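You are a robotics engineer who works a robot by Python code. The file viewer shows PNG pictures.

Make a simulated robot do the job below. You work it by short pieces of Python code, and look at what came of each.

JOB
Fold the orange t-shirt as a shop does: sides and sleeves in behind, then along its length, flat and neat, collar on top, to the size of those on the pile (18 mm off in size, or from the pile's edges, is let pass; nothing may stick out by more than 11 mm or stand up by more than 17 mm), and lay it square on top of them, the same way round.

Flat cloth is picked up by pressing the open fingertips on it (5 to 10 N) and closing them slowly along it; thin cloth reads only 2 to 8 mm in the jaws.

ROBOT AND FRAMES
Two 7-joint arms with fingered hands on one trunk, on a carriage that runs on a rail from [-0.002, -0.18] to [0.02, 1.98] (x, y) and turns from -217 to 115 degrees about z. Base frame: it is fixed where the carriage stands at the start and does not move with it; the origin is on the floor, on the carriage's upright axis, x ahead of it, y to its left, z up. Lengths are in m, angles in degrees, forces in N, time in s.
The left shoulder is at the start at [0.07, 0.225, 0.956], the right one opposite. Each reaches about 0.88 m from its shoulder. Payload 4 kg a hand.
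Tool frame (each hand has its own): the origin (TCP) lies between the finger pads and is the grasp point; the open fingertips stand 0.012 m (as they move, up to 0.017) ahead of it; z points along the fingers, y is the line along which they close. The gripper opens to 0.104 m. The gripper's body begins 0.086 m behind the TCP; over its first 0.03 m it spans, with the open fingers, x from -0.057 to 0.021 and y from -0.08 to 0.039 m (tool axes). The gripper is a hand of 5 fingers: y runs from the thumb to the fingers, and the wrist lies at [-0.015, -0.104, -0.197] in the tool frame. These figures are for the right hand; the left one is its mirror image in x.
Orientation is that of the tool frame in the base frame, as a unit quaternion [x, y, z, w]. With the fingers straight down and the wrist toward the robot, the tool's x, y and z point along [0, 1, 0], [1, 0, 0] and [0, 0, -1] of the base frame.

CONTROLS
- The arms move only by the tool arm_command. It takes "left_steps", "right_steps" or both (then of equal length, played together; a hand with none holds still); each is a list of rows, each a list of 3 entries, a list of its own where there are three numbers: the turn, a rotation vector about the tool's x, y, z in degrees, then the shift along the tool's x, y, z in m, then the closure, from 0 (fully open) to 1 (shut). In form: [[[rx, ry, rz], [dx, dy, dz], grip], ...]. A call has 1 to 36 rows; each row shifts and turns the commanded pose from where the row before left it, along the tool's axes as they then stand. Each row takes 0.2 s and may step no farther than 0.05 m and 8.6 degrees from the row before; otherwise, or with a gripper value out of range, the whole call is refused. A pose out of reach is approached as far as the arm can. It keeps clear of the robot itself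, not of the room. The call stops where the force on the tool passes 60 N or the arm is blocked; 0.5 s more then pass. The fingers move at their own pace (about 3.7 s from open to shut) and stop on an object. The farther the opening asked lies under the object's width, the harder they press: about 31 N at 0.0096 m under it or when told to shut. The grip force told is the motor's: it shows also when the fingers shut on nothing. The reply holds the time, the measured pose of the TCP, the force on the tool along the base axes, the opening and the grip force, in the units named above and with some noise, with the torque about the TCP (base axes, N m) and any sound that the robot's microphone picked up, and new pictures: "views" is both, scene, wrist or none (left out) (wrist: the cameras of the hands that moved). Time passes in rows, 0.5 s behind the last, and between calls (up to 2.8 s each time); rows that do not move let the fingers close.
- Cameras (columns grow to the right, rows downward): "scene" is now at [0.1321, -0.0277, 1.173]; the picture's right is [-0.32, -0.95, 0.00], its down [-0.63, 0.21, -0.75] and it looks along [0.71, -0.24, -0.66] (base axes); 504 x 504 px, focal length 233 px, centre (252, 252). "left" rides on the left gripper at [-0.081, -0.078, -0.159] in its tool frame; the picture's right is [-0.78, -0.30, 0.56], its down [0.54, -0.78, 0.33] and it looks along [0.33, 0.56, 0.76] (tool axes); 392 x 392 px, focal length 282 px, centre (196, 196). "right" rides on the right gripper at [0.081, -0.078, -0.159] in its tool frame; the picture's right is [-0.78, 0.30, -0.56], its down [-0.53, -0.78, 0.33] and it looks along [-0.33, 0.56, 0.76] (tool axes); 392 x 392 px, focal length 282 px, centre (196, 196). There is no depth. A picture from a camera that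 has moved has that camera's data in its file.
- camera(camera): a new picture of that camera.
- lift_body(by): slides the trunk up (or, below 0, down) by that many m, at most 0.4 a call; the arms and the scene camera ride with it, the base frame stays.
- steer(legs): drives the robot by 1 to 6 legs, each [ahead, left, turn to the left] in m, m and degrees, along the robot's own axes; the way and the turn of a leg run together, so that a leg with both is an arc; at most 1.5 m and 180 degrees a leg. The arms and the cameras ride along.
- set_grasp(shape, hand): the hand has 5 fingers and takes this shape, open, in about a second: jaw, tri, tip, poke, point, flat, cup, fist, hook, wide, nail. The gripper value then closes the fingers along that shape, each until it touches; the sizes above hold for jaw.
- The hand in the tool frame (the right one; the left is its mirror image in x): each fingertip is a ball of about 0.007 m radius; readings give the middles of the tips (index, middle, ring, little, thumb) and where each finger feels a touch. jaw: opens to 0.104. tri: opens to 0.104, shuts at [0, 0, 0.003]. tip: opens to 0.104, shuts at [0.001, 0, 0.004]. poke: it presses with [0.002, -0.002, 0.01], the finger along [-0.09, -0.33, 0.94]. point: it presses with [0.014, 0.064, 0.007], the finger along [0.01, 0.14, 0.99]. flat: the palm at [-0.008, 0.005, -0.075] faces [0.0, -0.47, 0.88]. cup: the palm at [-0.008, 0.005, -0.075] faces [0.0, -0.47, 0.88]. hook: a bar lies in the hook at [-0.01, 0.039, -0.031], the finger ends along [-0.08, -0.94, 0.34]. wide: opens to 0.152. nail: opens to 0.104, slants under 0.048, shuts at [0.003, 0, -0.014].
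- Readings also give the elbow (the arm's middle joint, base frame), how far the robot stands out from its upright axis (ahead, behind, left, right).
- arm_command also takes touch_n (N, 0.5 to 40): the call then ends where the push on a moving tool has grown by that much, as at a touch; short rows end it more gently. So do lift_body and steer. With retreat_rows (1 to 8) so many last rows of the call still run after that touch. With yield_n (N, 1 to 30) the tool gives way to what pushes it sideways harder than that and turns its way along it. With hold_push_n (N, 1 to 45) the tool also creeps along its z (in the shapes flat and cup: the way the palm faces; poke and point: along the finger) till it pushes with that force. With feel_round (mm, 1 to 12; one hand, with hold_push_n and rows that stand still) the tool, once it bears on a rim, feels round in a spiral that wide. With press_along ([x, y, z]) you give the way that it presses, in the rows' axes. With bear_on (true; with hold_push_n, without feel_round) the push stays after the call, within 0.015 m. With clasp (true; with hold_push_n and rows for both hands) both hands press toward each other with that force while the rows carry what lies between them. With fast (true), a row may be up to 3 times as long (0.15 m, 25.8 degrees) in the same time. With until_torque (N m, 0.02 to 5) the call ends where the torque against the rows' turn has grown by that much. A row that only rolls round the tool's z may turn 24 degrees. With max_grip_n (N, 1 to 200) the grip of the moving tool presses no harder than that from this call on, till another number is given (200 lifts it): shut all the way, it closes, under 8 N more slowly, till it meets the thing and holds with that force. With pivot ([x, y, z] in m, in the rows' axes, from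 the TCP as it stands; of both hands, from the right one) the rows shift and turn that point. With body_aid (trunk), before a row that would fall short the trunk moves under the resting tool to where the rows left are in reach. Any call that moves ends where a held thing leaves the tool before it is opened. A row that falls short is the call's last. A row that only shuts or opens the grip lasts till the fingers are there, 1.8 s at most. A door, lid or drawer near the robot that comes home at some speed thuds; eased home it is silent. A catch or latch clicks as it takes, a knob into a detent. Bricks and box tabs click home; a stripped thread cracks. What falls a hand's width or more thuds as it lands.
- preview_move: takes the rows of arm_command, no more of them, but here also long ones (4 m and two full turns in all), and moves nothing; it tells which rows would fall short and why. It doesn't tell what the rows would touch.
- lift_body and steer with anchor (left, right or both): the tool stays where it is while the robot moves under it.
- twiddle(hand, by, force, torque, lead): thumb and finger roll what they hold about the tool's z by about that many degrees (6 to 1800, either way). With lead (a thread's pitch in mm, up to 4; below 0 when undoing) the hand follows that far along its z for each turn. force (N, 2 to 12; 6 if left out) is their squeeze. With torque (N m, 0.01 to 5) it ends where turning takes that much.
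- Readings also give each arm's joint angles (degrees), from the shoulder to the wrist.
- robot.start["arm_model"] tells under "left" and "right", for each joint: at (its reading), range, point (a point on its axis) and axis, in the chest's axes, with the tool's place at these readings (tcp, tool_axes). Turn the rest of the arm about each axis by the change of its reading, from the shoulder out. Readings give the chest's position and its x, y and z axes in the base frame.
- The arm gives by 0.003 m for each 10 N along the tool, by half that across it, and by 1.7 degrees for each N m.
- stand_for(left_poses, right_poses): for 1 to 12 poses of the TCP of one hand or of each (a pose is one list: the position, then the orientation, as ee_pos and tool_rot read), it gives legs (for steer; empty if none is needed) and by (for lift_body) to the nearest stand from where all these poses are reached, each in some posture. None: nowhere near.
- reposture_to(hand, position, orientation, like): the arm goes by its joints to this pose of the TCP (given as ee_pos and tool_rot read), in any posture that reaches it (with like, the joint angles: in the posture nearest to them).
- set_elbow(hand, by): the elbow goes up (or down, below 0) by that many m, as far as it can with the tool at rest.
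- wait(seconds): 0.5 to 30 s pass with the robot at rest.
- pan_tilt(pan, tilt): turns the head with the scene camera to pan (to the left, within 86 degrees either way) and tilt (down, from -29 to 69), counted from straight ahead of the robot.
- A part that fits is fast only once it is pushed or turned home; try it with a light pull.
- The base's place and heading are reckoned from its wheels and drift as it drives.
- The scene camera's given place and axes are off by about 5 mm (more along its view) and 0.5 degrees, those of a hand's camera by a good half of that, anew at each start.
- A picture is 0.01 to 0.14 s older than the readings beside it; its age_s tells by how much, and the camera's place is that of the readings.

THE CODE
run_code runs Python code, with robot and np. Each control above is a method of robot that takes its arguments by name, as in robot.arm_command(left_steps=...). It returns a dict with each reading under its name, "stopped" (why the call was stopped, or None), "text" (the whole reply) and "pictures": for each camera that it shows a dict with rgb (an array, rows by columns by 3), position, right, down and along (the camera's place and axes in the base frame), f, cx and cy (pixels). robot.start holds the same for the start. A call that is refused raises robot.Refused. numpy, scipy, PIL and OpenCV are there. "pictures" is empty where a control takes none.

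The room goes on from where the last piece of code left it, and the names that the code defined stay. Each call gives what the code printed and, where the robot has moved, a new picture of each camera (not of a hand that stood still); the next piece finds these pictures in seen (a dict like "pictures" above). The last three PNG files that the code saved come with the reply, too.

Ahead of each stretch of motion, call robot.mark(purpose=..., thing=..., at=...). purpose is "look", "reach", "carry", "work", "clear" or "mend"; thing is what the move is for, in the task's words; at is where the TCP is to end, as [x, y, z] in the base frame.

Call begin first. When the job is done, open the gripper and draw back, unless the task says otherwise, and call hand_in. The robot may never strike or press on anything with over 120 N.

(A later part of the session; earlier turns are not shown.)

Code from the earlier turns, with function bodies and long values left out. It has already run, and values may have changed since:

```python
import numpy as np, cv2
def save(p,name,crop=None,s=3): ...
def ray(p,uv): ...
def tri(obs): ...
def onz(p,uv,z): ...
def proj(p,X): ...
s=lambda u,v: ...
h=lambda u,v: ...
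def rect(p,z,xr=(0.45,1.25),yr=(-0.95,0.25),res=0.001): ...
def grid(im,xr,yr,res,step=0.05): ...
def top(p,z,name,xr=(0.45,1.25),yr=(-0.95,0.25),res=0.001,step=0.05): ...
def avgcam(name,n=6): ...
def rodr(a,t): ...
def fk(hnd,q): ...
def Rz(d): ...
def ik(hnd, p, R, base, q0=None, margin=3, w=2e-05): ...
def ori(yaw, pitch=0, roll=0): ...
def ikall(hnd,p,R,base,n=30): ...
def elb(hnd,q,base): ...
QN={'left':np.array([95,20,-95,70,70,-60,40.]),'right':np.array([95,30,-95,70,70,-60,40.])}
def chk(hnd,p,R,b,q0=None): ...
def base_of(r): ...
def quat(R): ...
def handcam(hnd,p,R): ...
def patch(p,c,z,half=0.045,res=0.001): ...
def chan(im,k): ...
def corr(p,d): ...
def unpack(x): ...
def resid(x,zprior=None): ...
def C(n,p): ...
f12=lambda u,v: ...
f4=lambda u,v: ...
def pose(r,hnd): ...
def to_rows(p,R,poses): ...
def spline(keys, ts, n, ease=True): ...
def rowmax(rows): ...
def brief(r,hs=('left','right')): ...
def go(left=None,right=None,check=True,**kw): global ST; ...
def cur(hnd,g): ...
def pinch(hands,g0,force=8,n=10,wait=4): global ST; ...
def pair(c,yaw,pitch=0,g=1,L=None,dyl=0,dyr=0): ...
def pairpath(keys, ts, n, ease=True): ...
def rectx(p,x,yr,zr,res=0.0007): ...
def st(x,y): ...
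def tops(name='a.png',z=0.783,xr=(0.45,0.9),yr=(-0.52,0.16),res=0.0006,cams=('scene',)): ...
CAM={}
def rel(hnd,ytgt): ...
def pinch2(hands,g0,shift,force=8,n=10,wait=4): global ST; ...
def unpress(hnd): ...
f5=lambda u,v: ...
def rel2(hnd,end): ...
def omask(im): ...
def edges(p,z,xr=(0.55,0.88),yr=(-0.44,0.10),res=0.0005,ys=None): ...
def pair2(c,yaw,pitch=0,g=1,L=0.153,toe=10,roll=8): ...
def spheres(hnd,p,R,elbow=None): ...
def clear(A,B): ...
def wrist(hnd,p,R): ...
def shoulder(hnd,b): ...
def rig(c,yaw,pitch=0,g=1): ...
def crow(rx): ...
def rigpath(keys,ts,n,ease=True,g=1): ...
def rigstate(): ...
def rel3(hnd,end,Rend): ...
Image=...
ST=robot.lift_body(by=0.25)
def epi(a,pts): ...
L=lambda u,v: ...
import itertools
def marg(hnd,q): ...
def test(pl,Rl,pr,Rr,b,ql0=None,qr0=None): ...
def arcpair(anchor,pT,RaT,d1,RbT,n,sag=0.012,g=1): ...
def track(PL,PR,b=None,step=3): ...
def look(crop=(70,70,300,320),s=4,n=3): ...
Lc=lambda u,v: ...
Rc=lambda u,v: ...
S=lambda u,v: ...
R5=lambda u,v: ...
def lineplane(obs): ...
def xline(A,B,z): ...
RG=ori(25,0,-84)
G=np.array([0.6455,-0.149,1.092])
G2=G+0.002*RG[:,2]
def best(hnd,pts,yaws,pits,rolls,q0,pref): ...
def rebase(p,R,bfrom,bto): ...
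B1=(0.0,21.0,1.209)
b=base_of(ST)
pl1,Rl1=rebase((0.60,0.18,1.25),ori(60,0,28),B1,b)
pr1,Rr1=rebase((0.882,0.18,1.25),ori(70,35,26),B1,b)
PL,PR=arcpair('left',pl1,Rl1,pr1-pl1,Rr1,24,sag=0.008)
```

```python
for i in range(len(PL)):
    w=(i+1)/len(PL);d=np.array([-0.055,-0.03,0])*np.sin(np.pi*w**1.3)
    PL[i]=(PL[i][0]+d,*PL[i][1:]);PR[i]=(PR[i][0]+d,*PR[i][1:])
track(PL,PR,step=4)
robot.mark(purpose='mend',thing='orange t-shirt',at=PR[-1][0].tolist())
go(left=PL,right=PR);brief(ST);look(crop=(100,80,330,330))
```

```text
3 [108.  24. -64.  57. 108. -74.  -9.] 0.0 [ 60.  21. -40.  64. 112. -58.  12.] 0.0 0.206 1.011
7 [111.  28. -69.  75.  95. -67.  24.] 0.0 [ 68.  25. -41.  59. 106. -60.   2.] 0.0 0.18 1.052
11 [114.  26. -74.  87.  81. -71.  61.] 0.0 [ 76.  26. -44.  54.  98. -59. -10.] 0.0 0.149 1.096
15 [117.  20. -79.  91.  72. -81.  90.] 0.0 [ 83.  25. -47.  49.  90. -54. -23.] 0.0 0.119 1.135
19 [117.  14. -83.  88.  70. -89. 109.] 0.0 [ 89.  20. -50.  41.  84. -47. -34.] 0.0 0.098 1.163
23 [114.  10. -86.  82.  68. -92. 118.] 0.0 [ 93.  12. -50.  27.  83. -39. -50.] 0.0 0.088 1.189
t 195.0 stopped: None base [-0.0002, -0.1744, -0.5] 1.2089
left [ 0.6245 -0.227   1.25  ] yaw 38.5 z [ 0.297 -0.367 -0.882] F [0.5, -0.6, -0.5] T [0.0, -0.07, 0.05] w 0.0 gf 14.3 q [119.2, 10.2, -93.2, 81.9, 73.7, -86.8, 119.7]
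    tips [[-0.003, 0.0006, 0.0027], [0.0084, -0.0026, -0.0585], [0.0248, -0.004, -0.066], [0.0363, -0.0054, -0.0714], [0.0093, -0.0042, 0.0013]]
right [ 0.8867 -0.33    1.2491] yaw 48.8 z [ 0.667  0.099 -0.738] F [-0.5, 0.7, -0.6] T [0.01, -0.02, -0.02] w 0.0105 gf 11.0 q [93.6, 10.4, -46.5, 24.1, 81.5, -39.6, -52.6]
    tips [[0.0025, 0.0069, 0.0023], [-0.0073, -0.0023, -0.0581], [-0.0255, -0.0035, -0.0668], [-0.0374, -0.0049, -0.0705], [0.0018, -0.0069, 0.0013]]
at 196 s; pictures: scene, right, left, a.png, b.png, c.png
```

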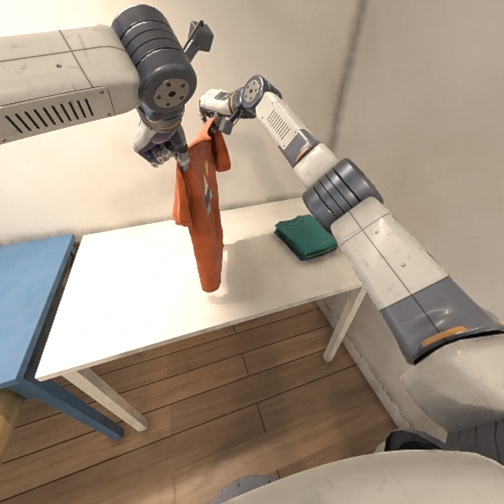

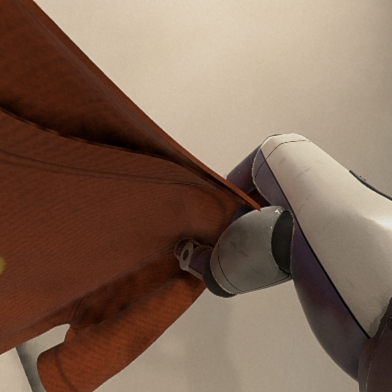

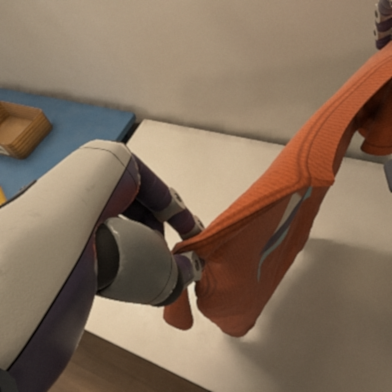

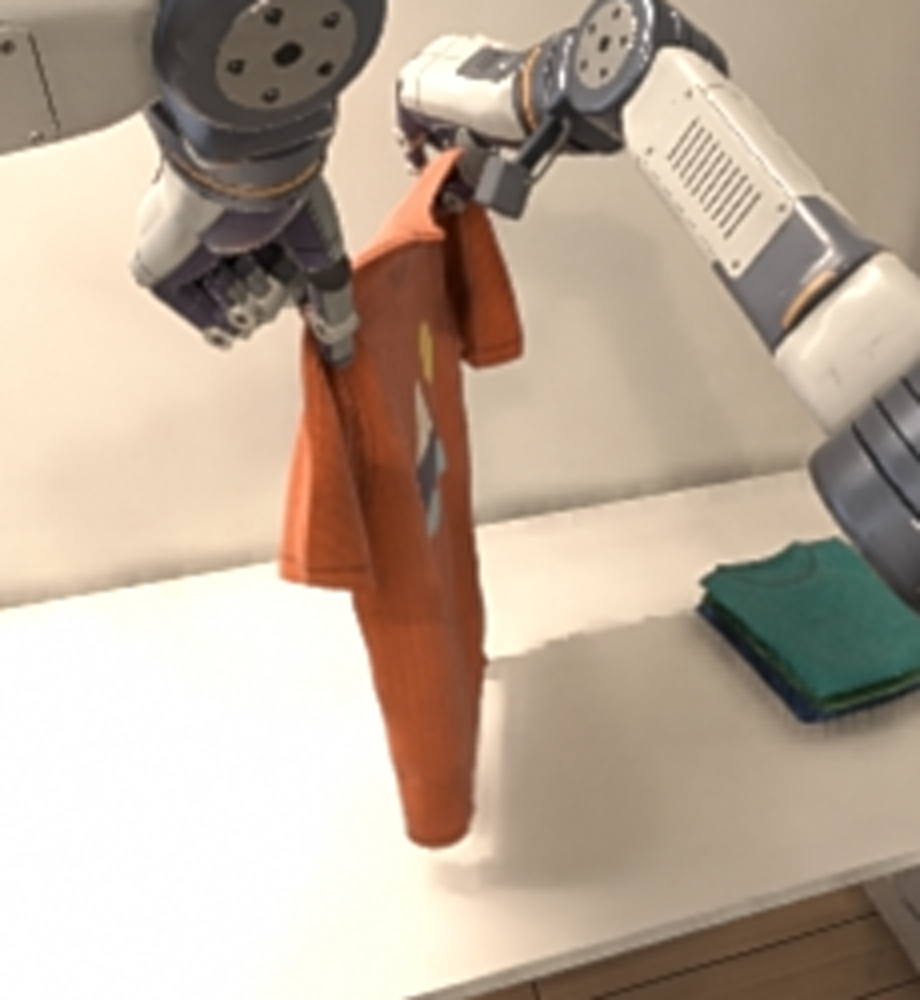

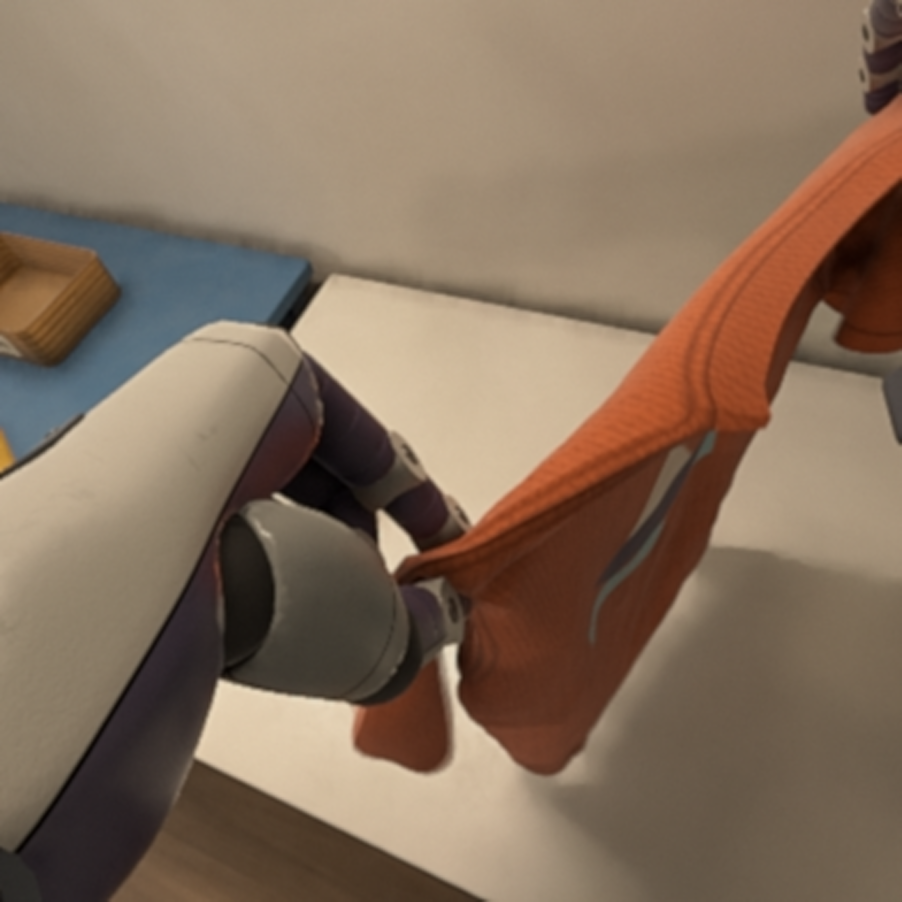

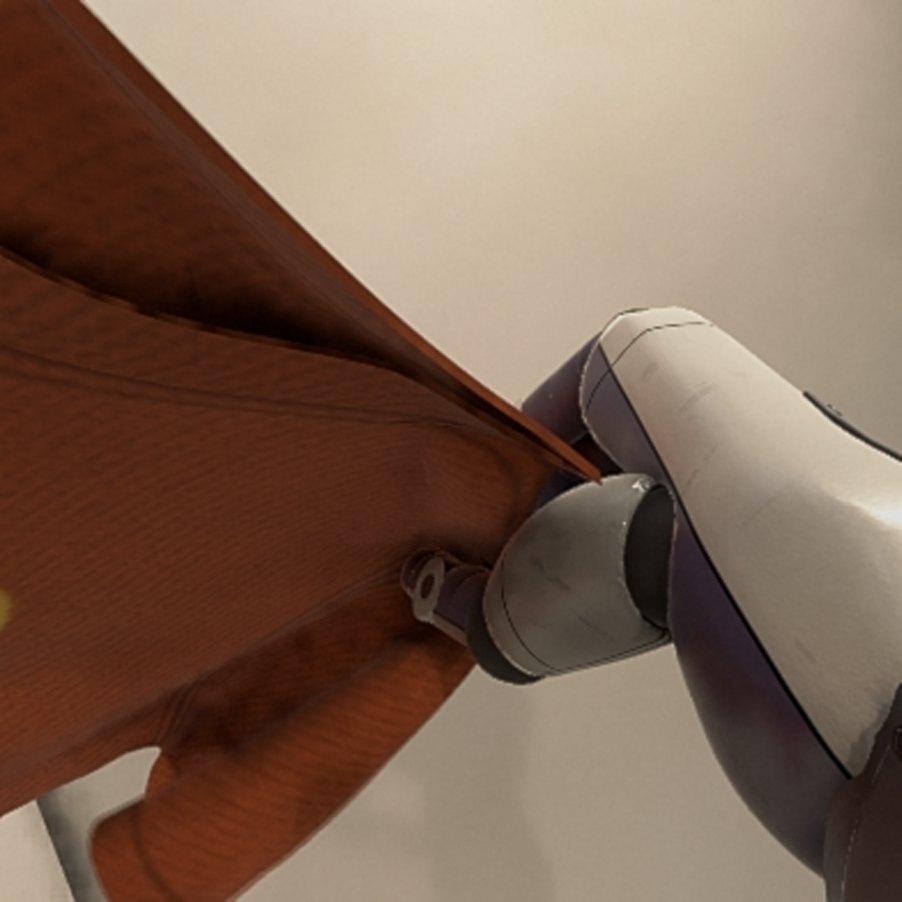

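```python
def drive(y1,th1,**kw):
    global ST
    y0,th0,_=base_of(ST);m=np.radians((th0+th1)/2);dy=y1-y0
    ST=robot.steer(legs=[[float(dy*np.sin(m)),float(dy*np.cos(m)),float(th1-th0)]],**kw);return ST
robot.mark(purpose='mend',thing='orange t-shirt',at=[0.882,0.18,1.25])
drive(0.0,21.0);brief(ST);look(crop=(100,80,330,330))
```

```text
t 197.9 stopped: None base [-0.0037, -0.0009, 21.2] 1.2089
left [0.6015 0.179  1.2499] yaw 60.2 z [ 0.412 -0.23  -0.881] F [1.1, -0.3, -0.7] T [0.02, -0.03, 0.05] w 0.0 gf 14.0 q [119.3, 10.3, -93.1, 82.1, 73.7, -86.8, 119.8]
    tips [[-0.003, 0.0006, 0.0027], [0.0084, -0.0026, -0.0585], [0.0248, -0.004, -0.066], [0.0363, -0.0054, -0.0714], [0.0093, -0.0042, 0.0013]]
right [0.8841 0.1809 1.249 ] yaw 70.4 z [ 0.583  0.338 -0.739] F [-0.8, 0.1, -0.4] T [0.0, 0.0, 0.0] w 0.0105 gf 11.0 q [93.7, 10.2, -46.4, 23.7, 81.6, -39.5, -52.8]
    tips [[0.0025, 0.0069, 0.0023], [-0.0073, -0.0023, -0.0581], [-0.0255, -0.0035, -0.0668], [-0.0374, -0.0049, -0.0705], [0.0018, -0.0069, 0.0013]]
at 199 s; pictures: scene, right, left, a.png, b.png, c.png
```

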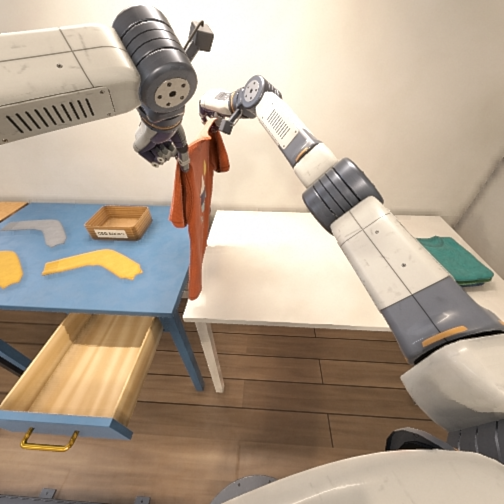

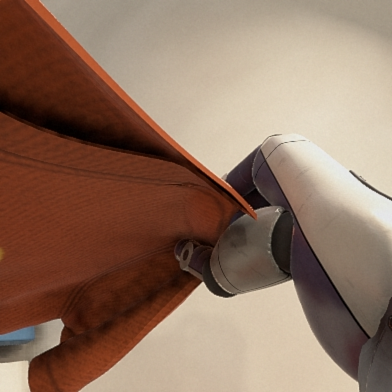

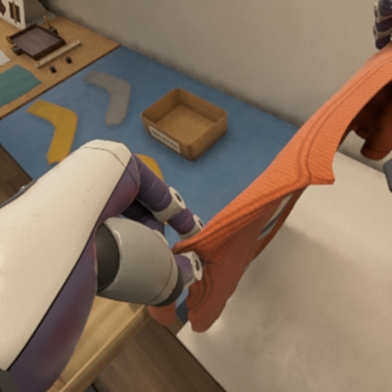

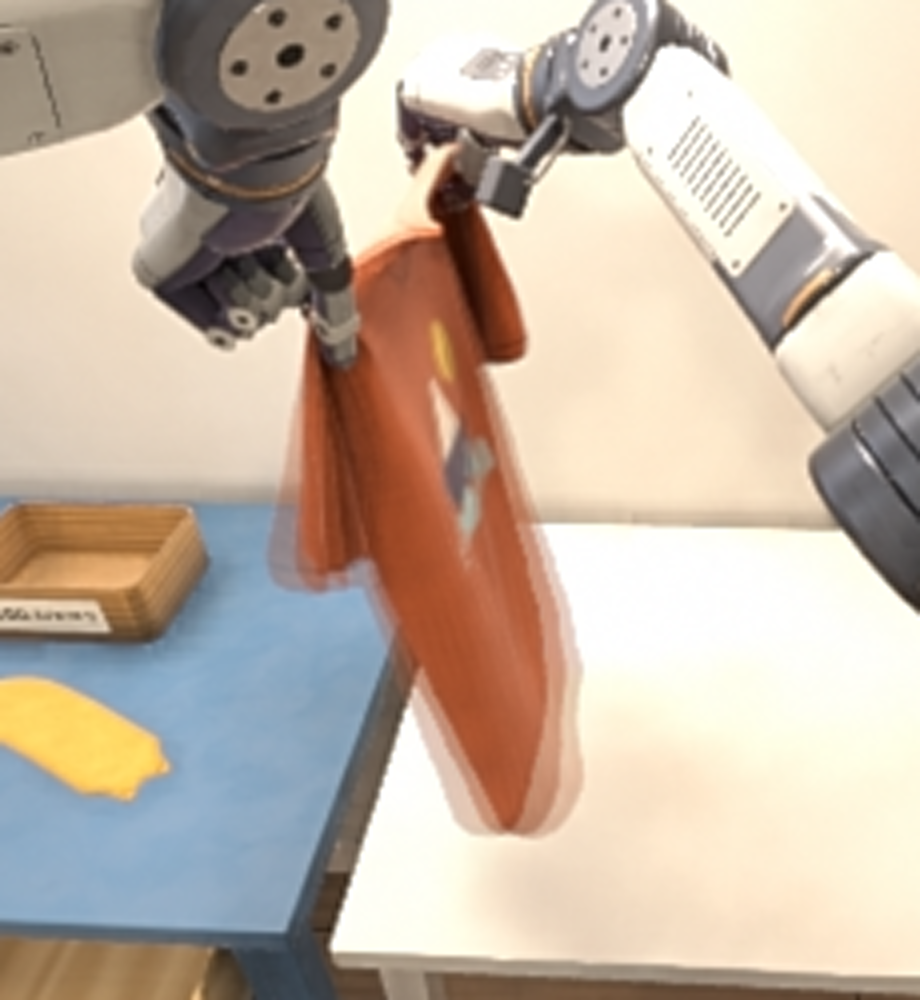

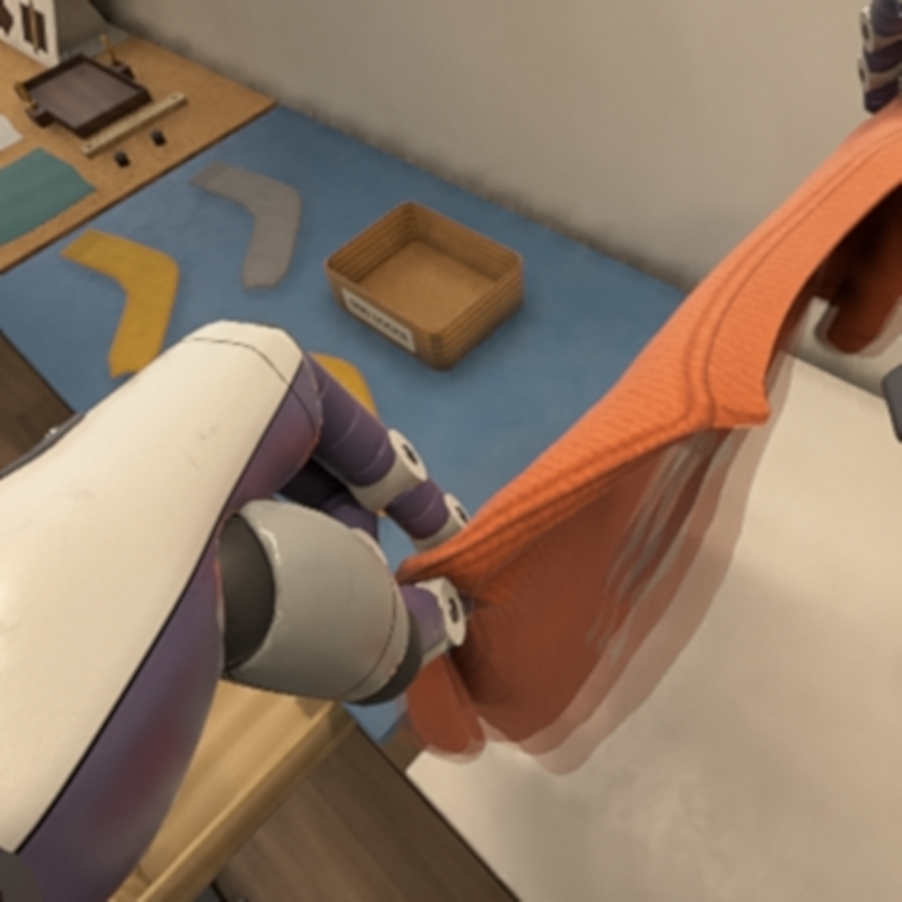

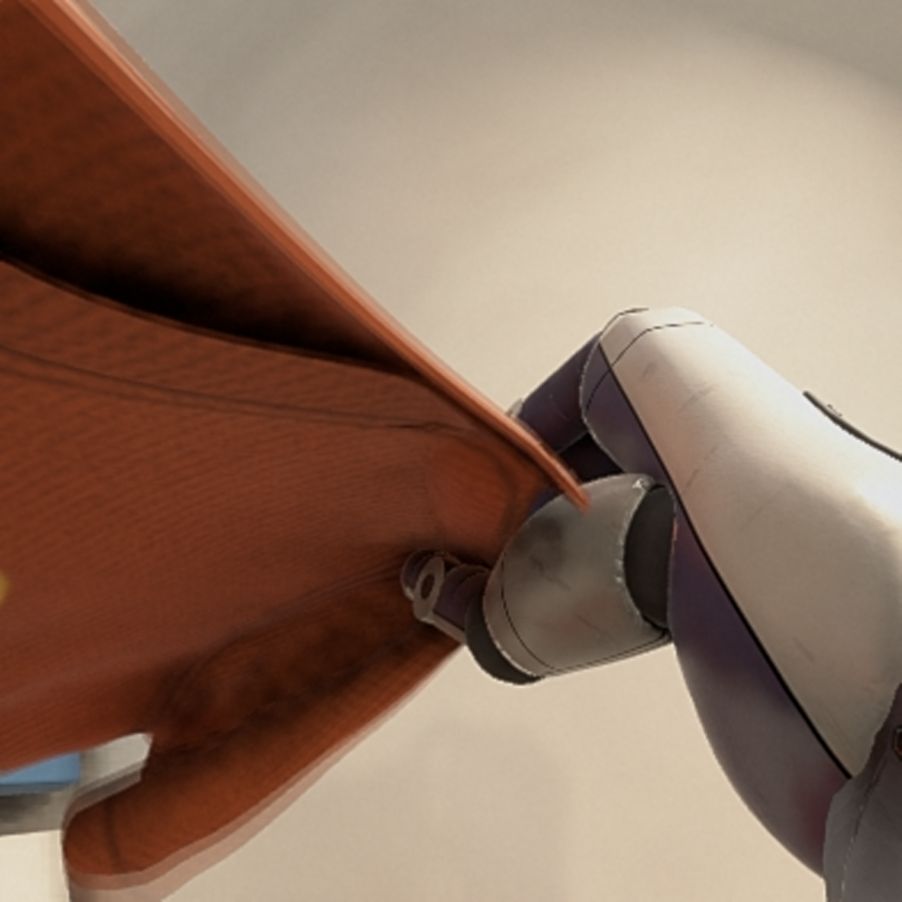

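```python
robot.mark(purpose='mend',thing='orange t-shirt',at=[0.893,0.04,1.08])
kl=[cur('left',1),(np.array([0.603,0.165,1.20]),ori(58,0,30),1),(np.array([0.612,0.04,1.08]),ori(52,0,38),1)]
kr=[cur('right',1),(np.array([0.885,0.165,1.20]),ori(70,34,26),1),(np.array([0.893,0.04,1.08]),ori(70,30,26),1)]
PL=spline(kl,[0,0.3,1],14);PR=spline(kr,[0,0.3,1],14)
track(PL,PR,step=5)
go(left=PL,right=PR);brief(ST);look(crop=(150,130,380,350),n=2)
```

```text
4 [115.  11. -95.  88.  68. -82. 126.] 0.0 [ 86.  16. -48.  35.  79. -38. -48.] 0.0 0.088 1.147
9 [108.   5. -99.  92.  58. -77. 138.] 0.0 [ 77.  25. -47.  45.  82. -37. -52.] 0.0 0.088 1.096
13 [ 103.   -2. -101.   89.   51.  -76.  145.] 0.0 [ 71.  31. -43.  47.  87. -39. -59.] 0.0 0.086 1.054
t 202.0 stopped: None base [-0.0037, -0.0008, 21.2] 1.2092
left [0.6121 0.0403 1.0795] yaw 52.0 z [ 0.487 -0.38  -0.787] F [0.6, -0.5, -0.5] T [0.02, -0.09, 0.1] w 0.0 gf 13.8 q [102.2, -1.8, -100.1, 89.4, 50.3, -76.2, 144.5]
    tips [[-0.003, 0.0006, 0.0027], [0.0084, -0.0026, -0.0585], [0.0248, -0.004, -0.066], [0.0363, -0.0054, -0.0714], [0.0093, -0.0042, 0.0013]]
right [0.8927 0.0408 1.0797] yaw 70.1 z [ 0.565  0.27  -0.779] F [-0.8, 0.3, -0.1] T [-0.03, 0.02, -0.02] w 0.0105 gf 10.8 q [71.1, 30.9, -44.2, 47.6, 86.8, -38.3, -58.5]
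    tips [[0.0025, 0.0069, 0.0023], [-0.0073, -0.0023, -0.0581], [-0.0255, -0.0035, -0.0668], [-0.0374, -0.0049, -0.0705], [0.0018, -0.0069, 0.0013]]
at 202 s; pictures: scene, right, left, a.png, b.png, c.png
```

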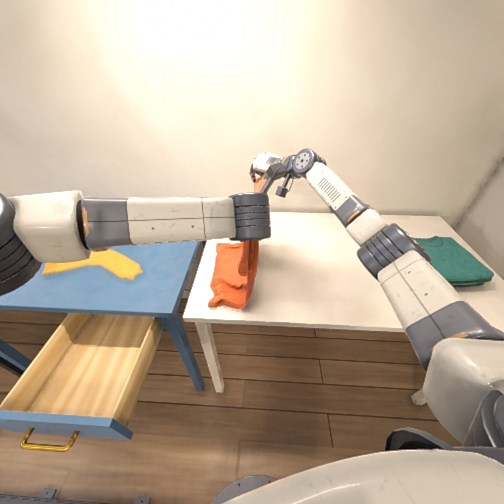

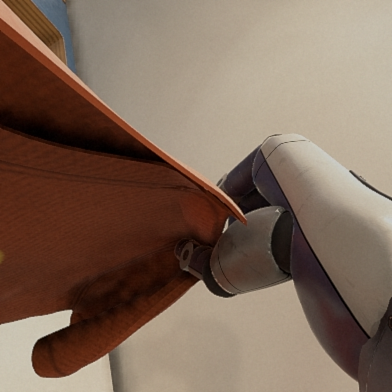

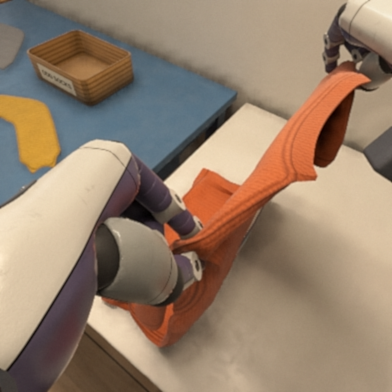

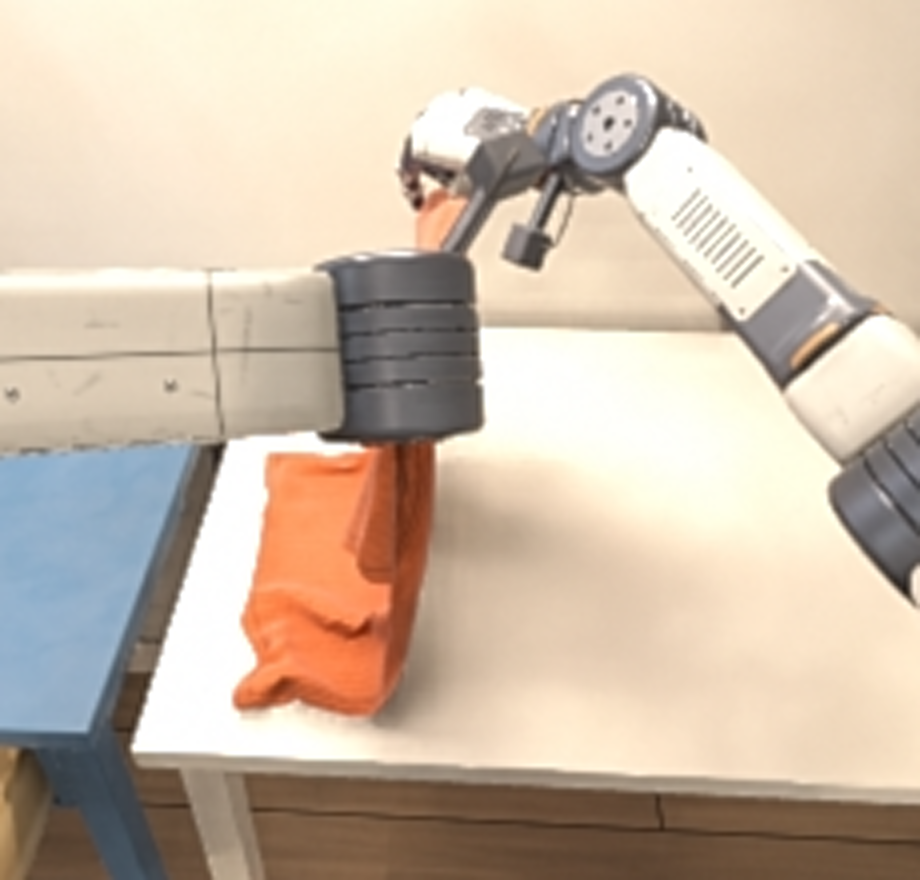

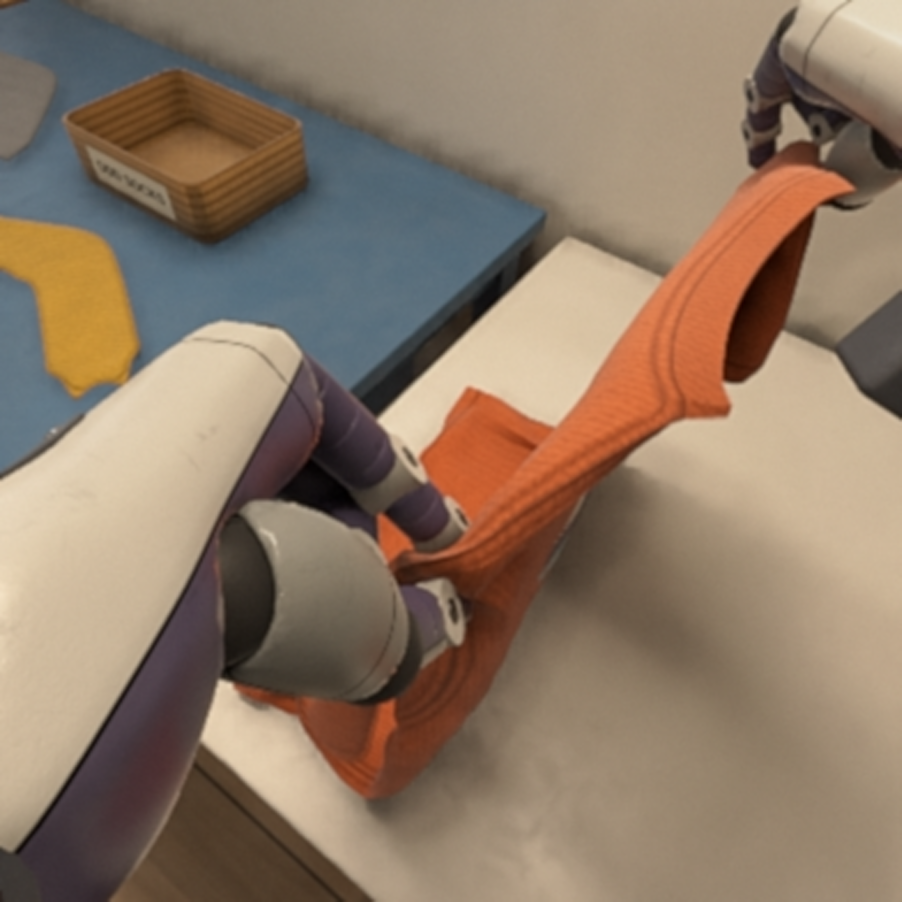

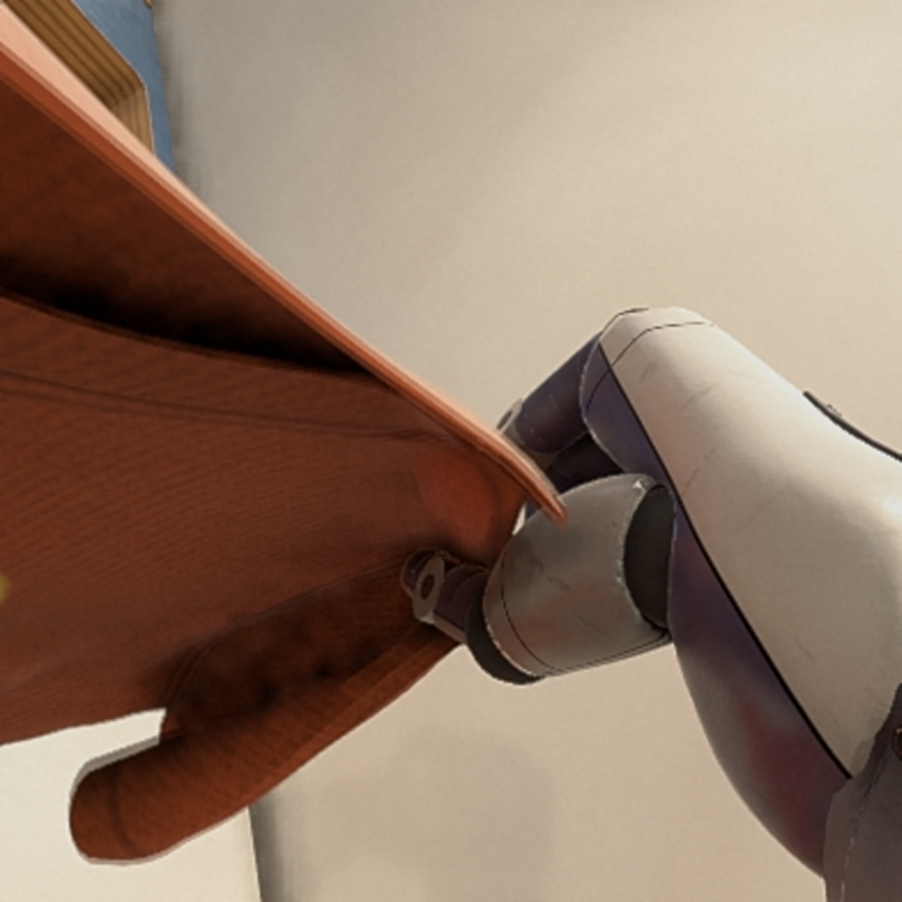

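```python
for cz in (1.08,1.0):
    print(cz,test((0.633,-0.255,0.815),ori(42,0,48),(0.915,-0.255,0.815),ori(66,28,26),(-0.18,21.2,cz),ST['left_joint angles'],ST['right_joint angles']))
robot.mark(purpose='mend',thing='orange t-shirt',at=[0.893,-0.135,0.95])
ST=robot.lift_body(by=-0.13)
drive(-0.178,21.2);brief(ST);look(crop=(120,130,380,350),n=2)
```

```text
1.08 (array([  84.2484627 ,  -16.1074235 , -109.99164213,   72.79571281,
         26.96390118,  -60.04491393,  156.37374579]), np.float64(7.167654177329209e-06), array([ 61.56521243,  30.88435042, -30.45415884,  30.33719708,
       100.21588352, -39.57258106, -90.85077163]), np.float64(2.261015777276848e-05), np.float64(0.07237787499471096), np.float64(0.7899158531164232))
1.0 (array([  92.67196303,  -14.35569942, -104.09014852,   77.50347267,
         35.35462474,  -63.39970794,  151.4952283 ]), np.float64(4.1446928014178565e-06), array([ 66.06333982,  36.17558743, -36.9565469 ,  40.21513681,
        95.04114796, -41.20517604, -74.85155137]), np.float64(9.17156955683632e-06), np.float64(0.07237787499471096), np.float64(0.7899158531164232))
t 206.9 stopped: None base [-0.0022, -0.1776, 21.4] 1.0783
left [ 0.6094 -0.1354  0.9501] yaw 51.9 z [ 0.486 -0.382 -0.786] F [0.9, -0.2, -0.7] T [0.0, -0.08, 0.06] w 0.0 gf 14.2 q [102.4, -1.7, -100.0, 89.5, 50.5, -76.2, 144.4]
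    tips [[-0.0019, 0.001, 0.0031], [0.0084, -0.0026, -0.0585], [0.0248, -0.004, -0.066], [0.0363, -0.0054, -0.0714], [0.0093, -0.0042, 0.0013]]
right [ 0.8905 -0.1347  0.9499] yaw 70.1 z [ 0.565  0.27  -0.779] F [-0.8, 0.3, -0.2] T [0.0, 0.0, 0.0] w 0.0105 gf 11.4 q [71.2, 30.7, -43.8, 47.4, 86.5, -38.6, -58.5]
    tips [[0.0025, 0.0069, 0.0023], [-0.0073, -0.0023, -0.0581], [-0.0255, -0.0035, -0.0668], [-0.0374, -0.0049, -0.0705], [0.0018, -0.0069, 0.0013]]
at 207 s; pictures: scene, right, left, a.png, b.png, c.png
```

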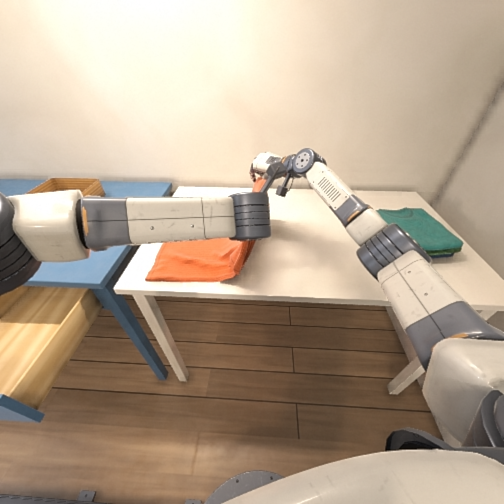

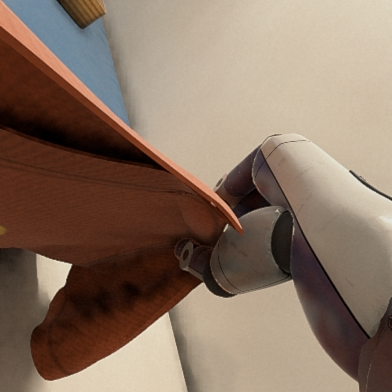

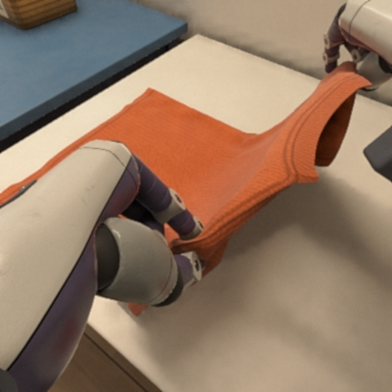

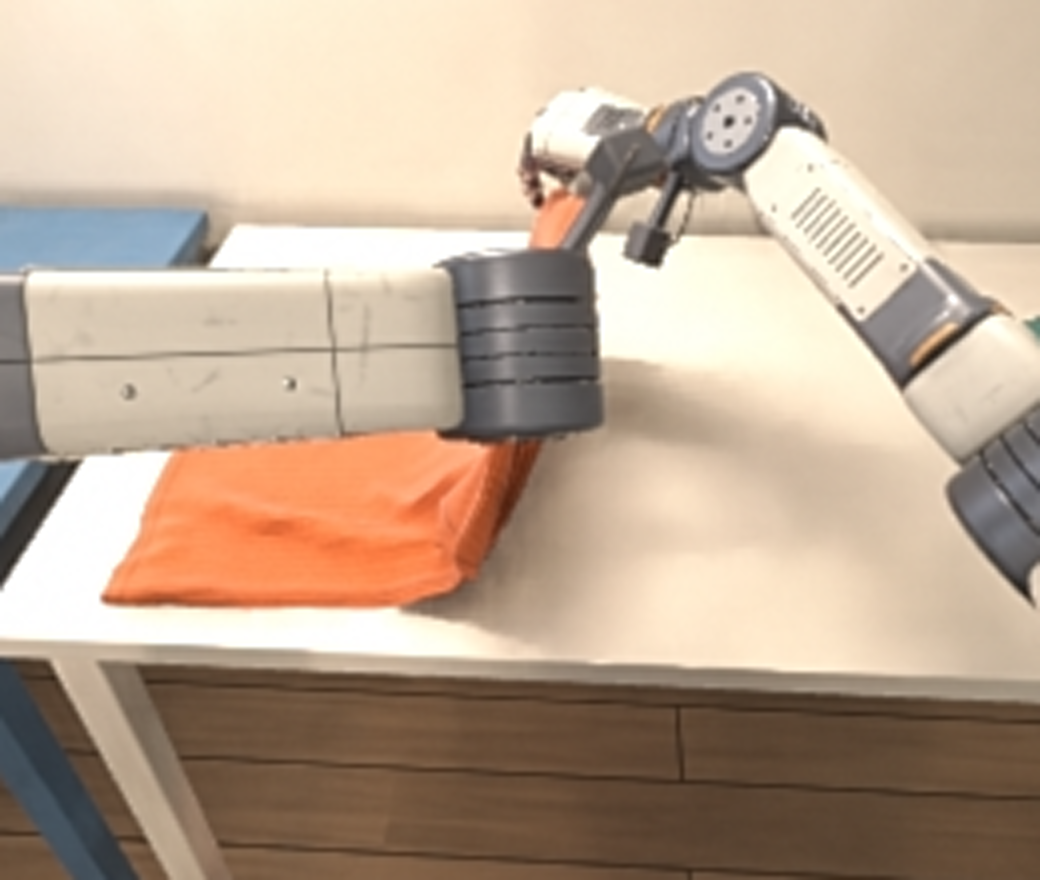

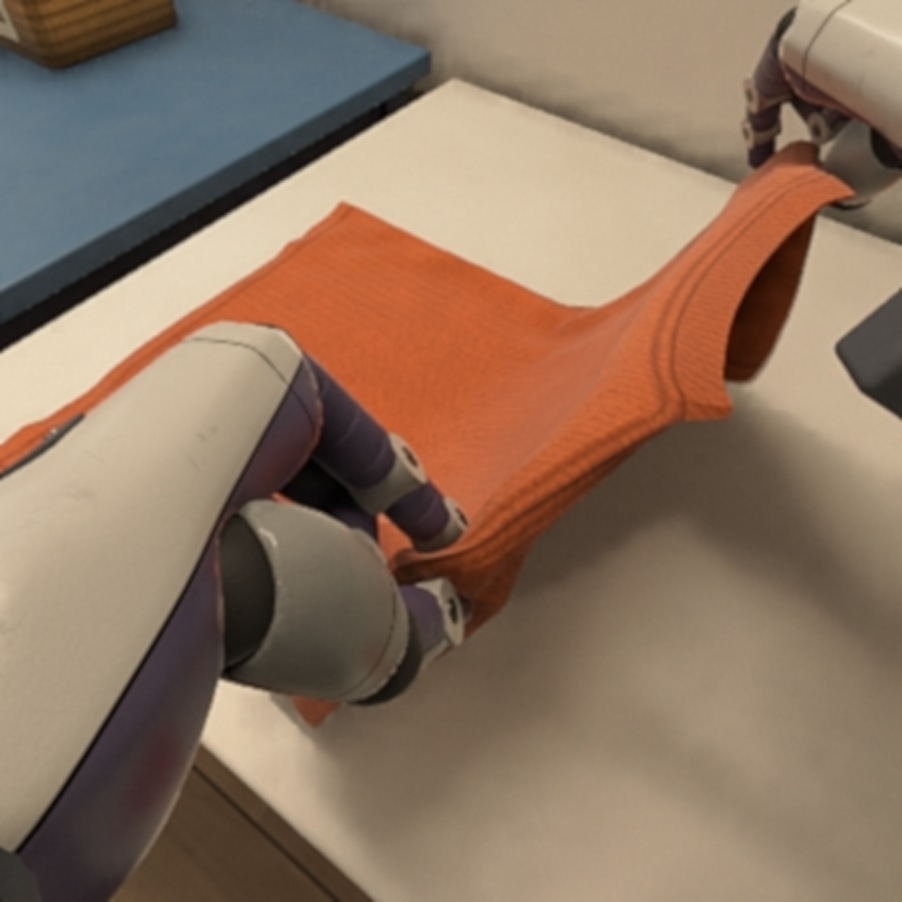

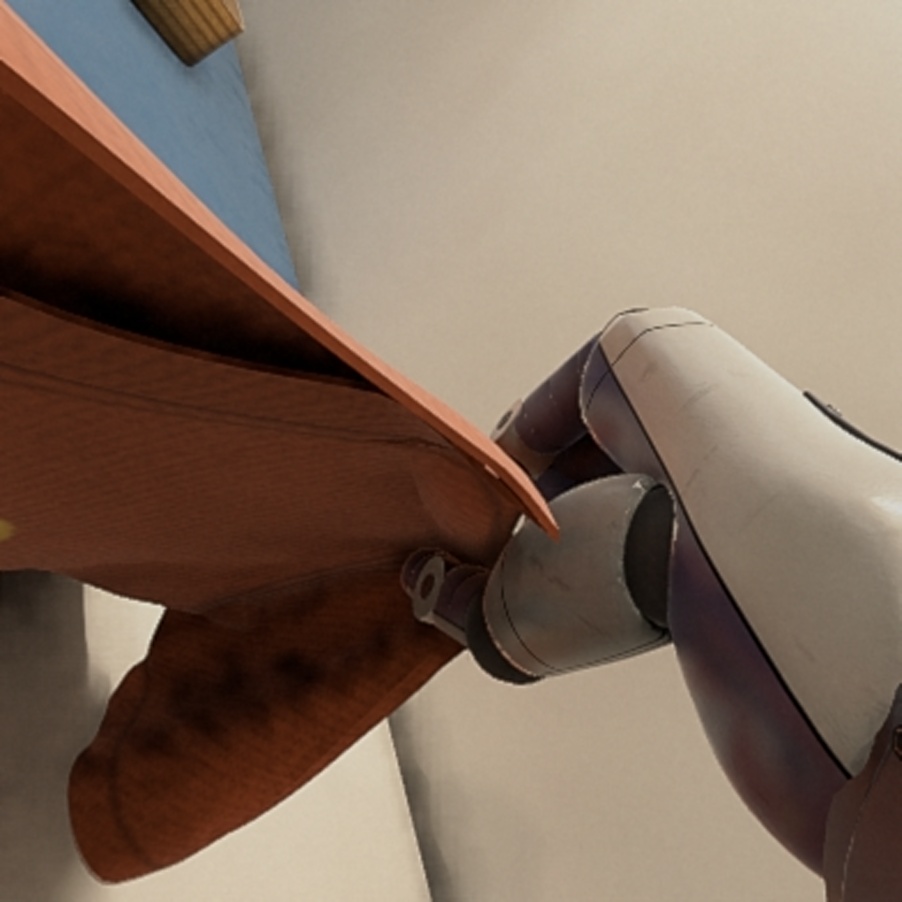

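```python
robot.mark(purpose='mend',thing='orange t-shirt',at=[0.915,-0.262,0.82])
kl=[cur('left',1),(np.array([0.615,-0.18,0.885]),ori(48,0,41),1),(np.array([0.635,-0.255,0.82]),ori(41,2,44),1)]
kr=[cur('right',1),(np.array([0.895,-0.183,0.885]),ori(69,30,25),1),(np.array([0.915,-0.262,0.82]),ori(66,30,24),1)]
PL=spline(kl,[0,0.42,1],14);PR=spline(kr,[0,0.42,1],14)
track(PL,PR,step=5)
go(left=PL,right=PR);brief(ST);look(crop=(120,130,380,350),n=2)
```

```text
4 [  97.   -6. -104.   87.   43.  -72.  149.] 0.0 [ 65.  33. -40.  47.  92. -38. -67.] 0.0 0.086 0.872
9 [  90.  -13. -108.   79.   35.  -65.  151.] 0.0 [ 61.  33. -33.  39.  99. -40. -82.] 0.0 0.082 0.818
13 [  87.  -18. -110.   71.   32.  -61.  151.] 0.0 [ 63.  31. -29.  27. 103. -43. -94.] 0.0 0.068 0.794
t 210.8 stopped: None base [-0.0022, -0.1778, 21.4] 1.0782
left [ 0.6354 -0.2559  0.8198] yaw 41.0 z [ 0.477 -0.509 -0.716] F [0.7, -0.3, -0.2] T [-0.01, -0.06, 0.09] w 0.0 gf 13.9 q [71.7, -15.1, -93.1, 70.6, 17.5, -66.6, 135.5]
    tips [[-0.0019, 0.001, 0.0031], [0.0084, -0.0026, -0.0585], [0.0248, -0.004, -0.066], [0.0363, -0.0054, -0.0714], [0.0093, -0.0042, 0.0013]]
right [ 0.9147 -0.2627  0.8194] yaw 66.2 z [ 0.559  0.252 -0.79 ] F [-0.9, 0.4, 0.0] T [-0.02, 0.02, 0.01] w 0.0105 gf 10.8 q [63.7, 30.5, -28.0, 25.0, 103.5, -43.5, -95.6]
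    tips [[0.0025, 0.0069, 0.0023], [-0.0073, -0.0023, -0.0581], [-0.0255, -0.0035, -0.0668], [-0.0374, -0.0049, -0.0705], [0.0018, -0.0069, 0.0013]]
at 211 s; pictures: scene, right, left, a.png, b.png, c.png
```

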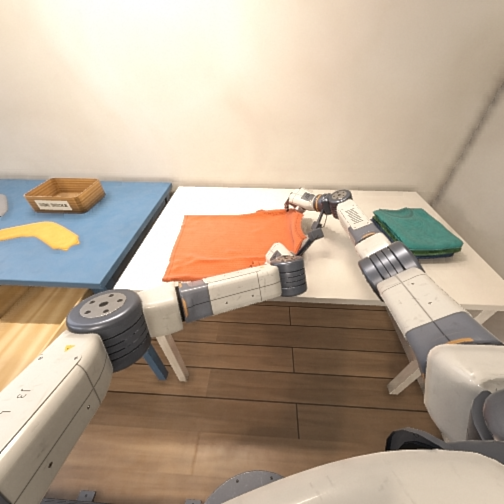

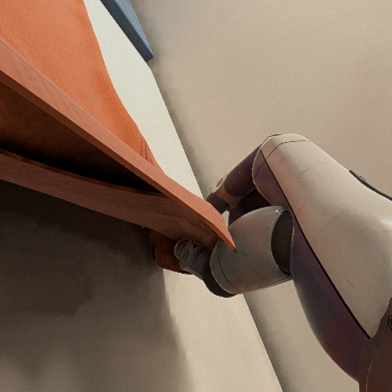

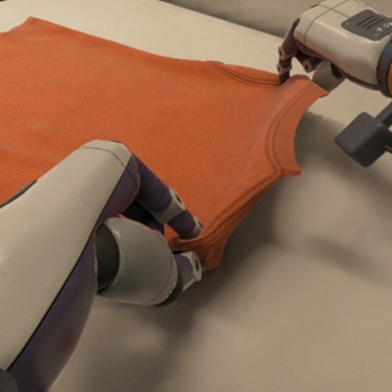

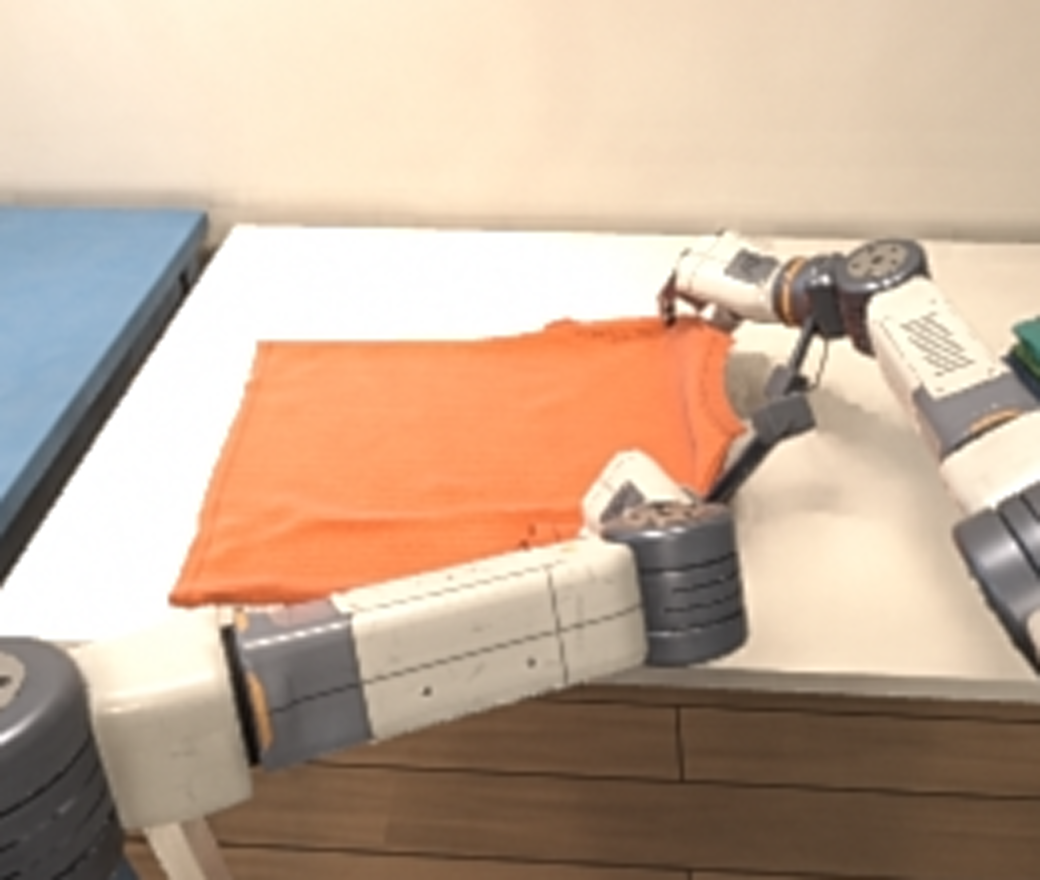

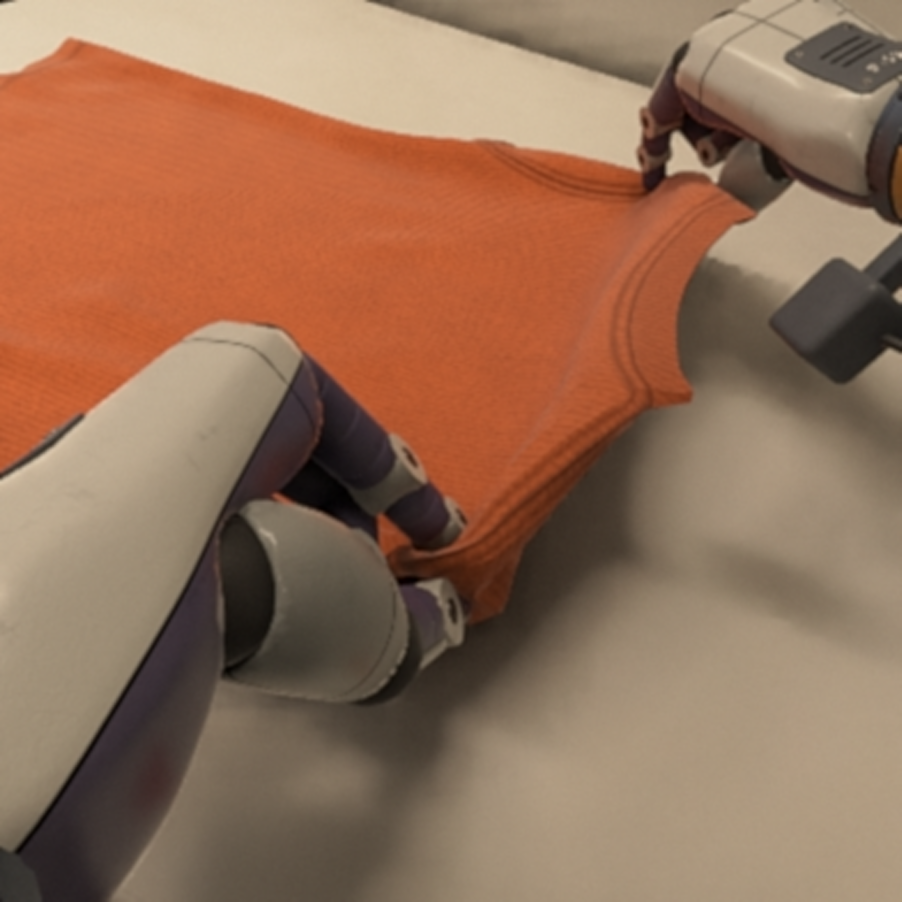

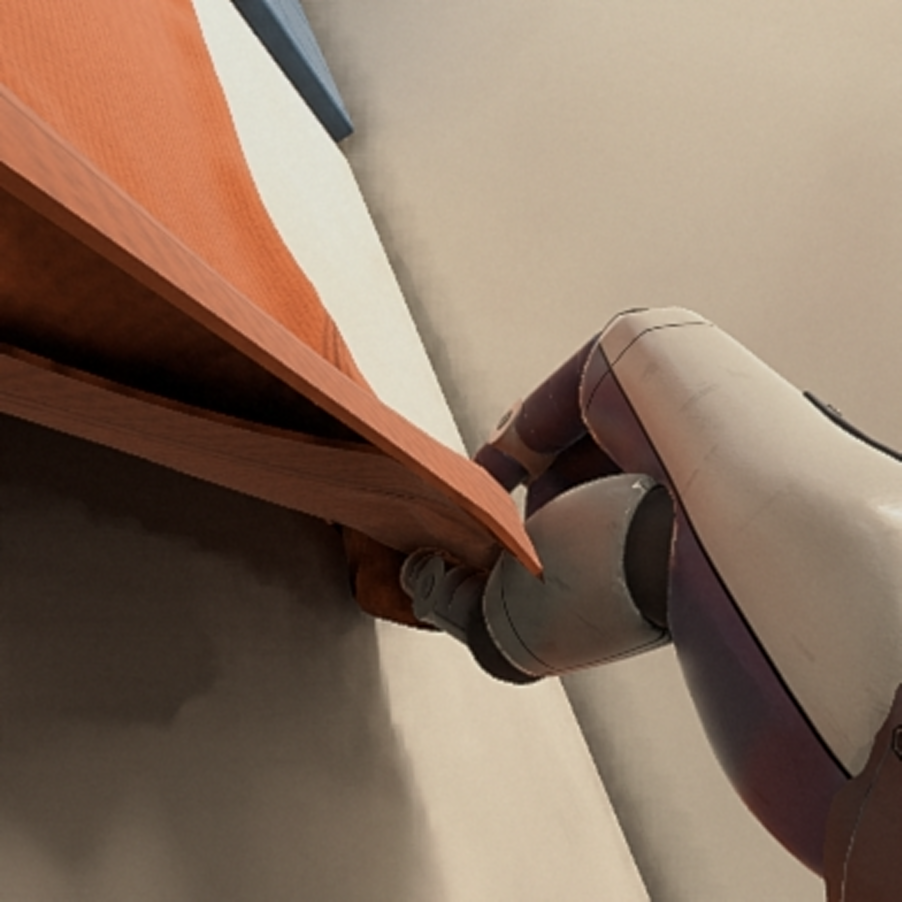

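```python
for c in ['scene','left','right']: CAM[c]=C(c,avgcam(c,10))
def bright(p,name,crop,s,gain=1.6,gam=0.7):
    im=p['rgb'][crop[1]:crop[3],crop[0]:crop[2]].astype(np.float32)/255;im=np.clip(im*gain,0,1)**gam
    Image.fromarray(cv2.resize((im*255).astype(np.uint8),None,fx=s,fy=s,interpolation=cv2.INTER_CUBIC)).save(name)
bright(CAM['scene'],'a.png',(215,185,335,305),8,1,1.3);bright(CAM['left'],'b.png',(130,180,280,330),6);bright(CAM['right'],'c.png',(60,140,240,320),5,2.2)
```

```text
at 211 s; pictures: a.png, b.png, c.png
```

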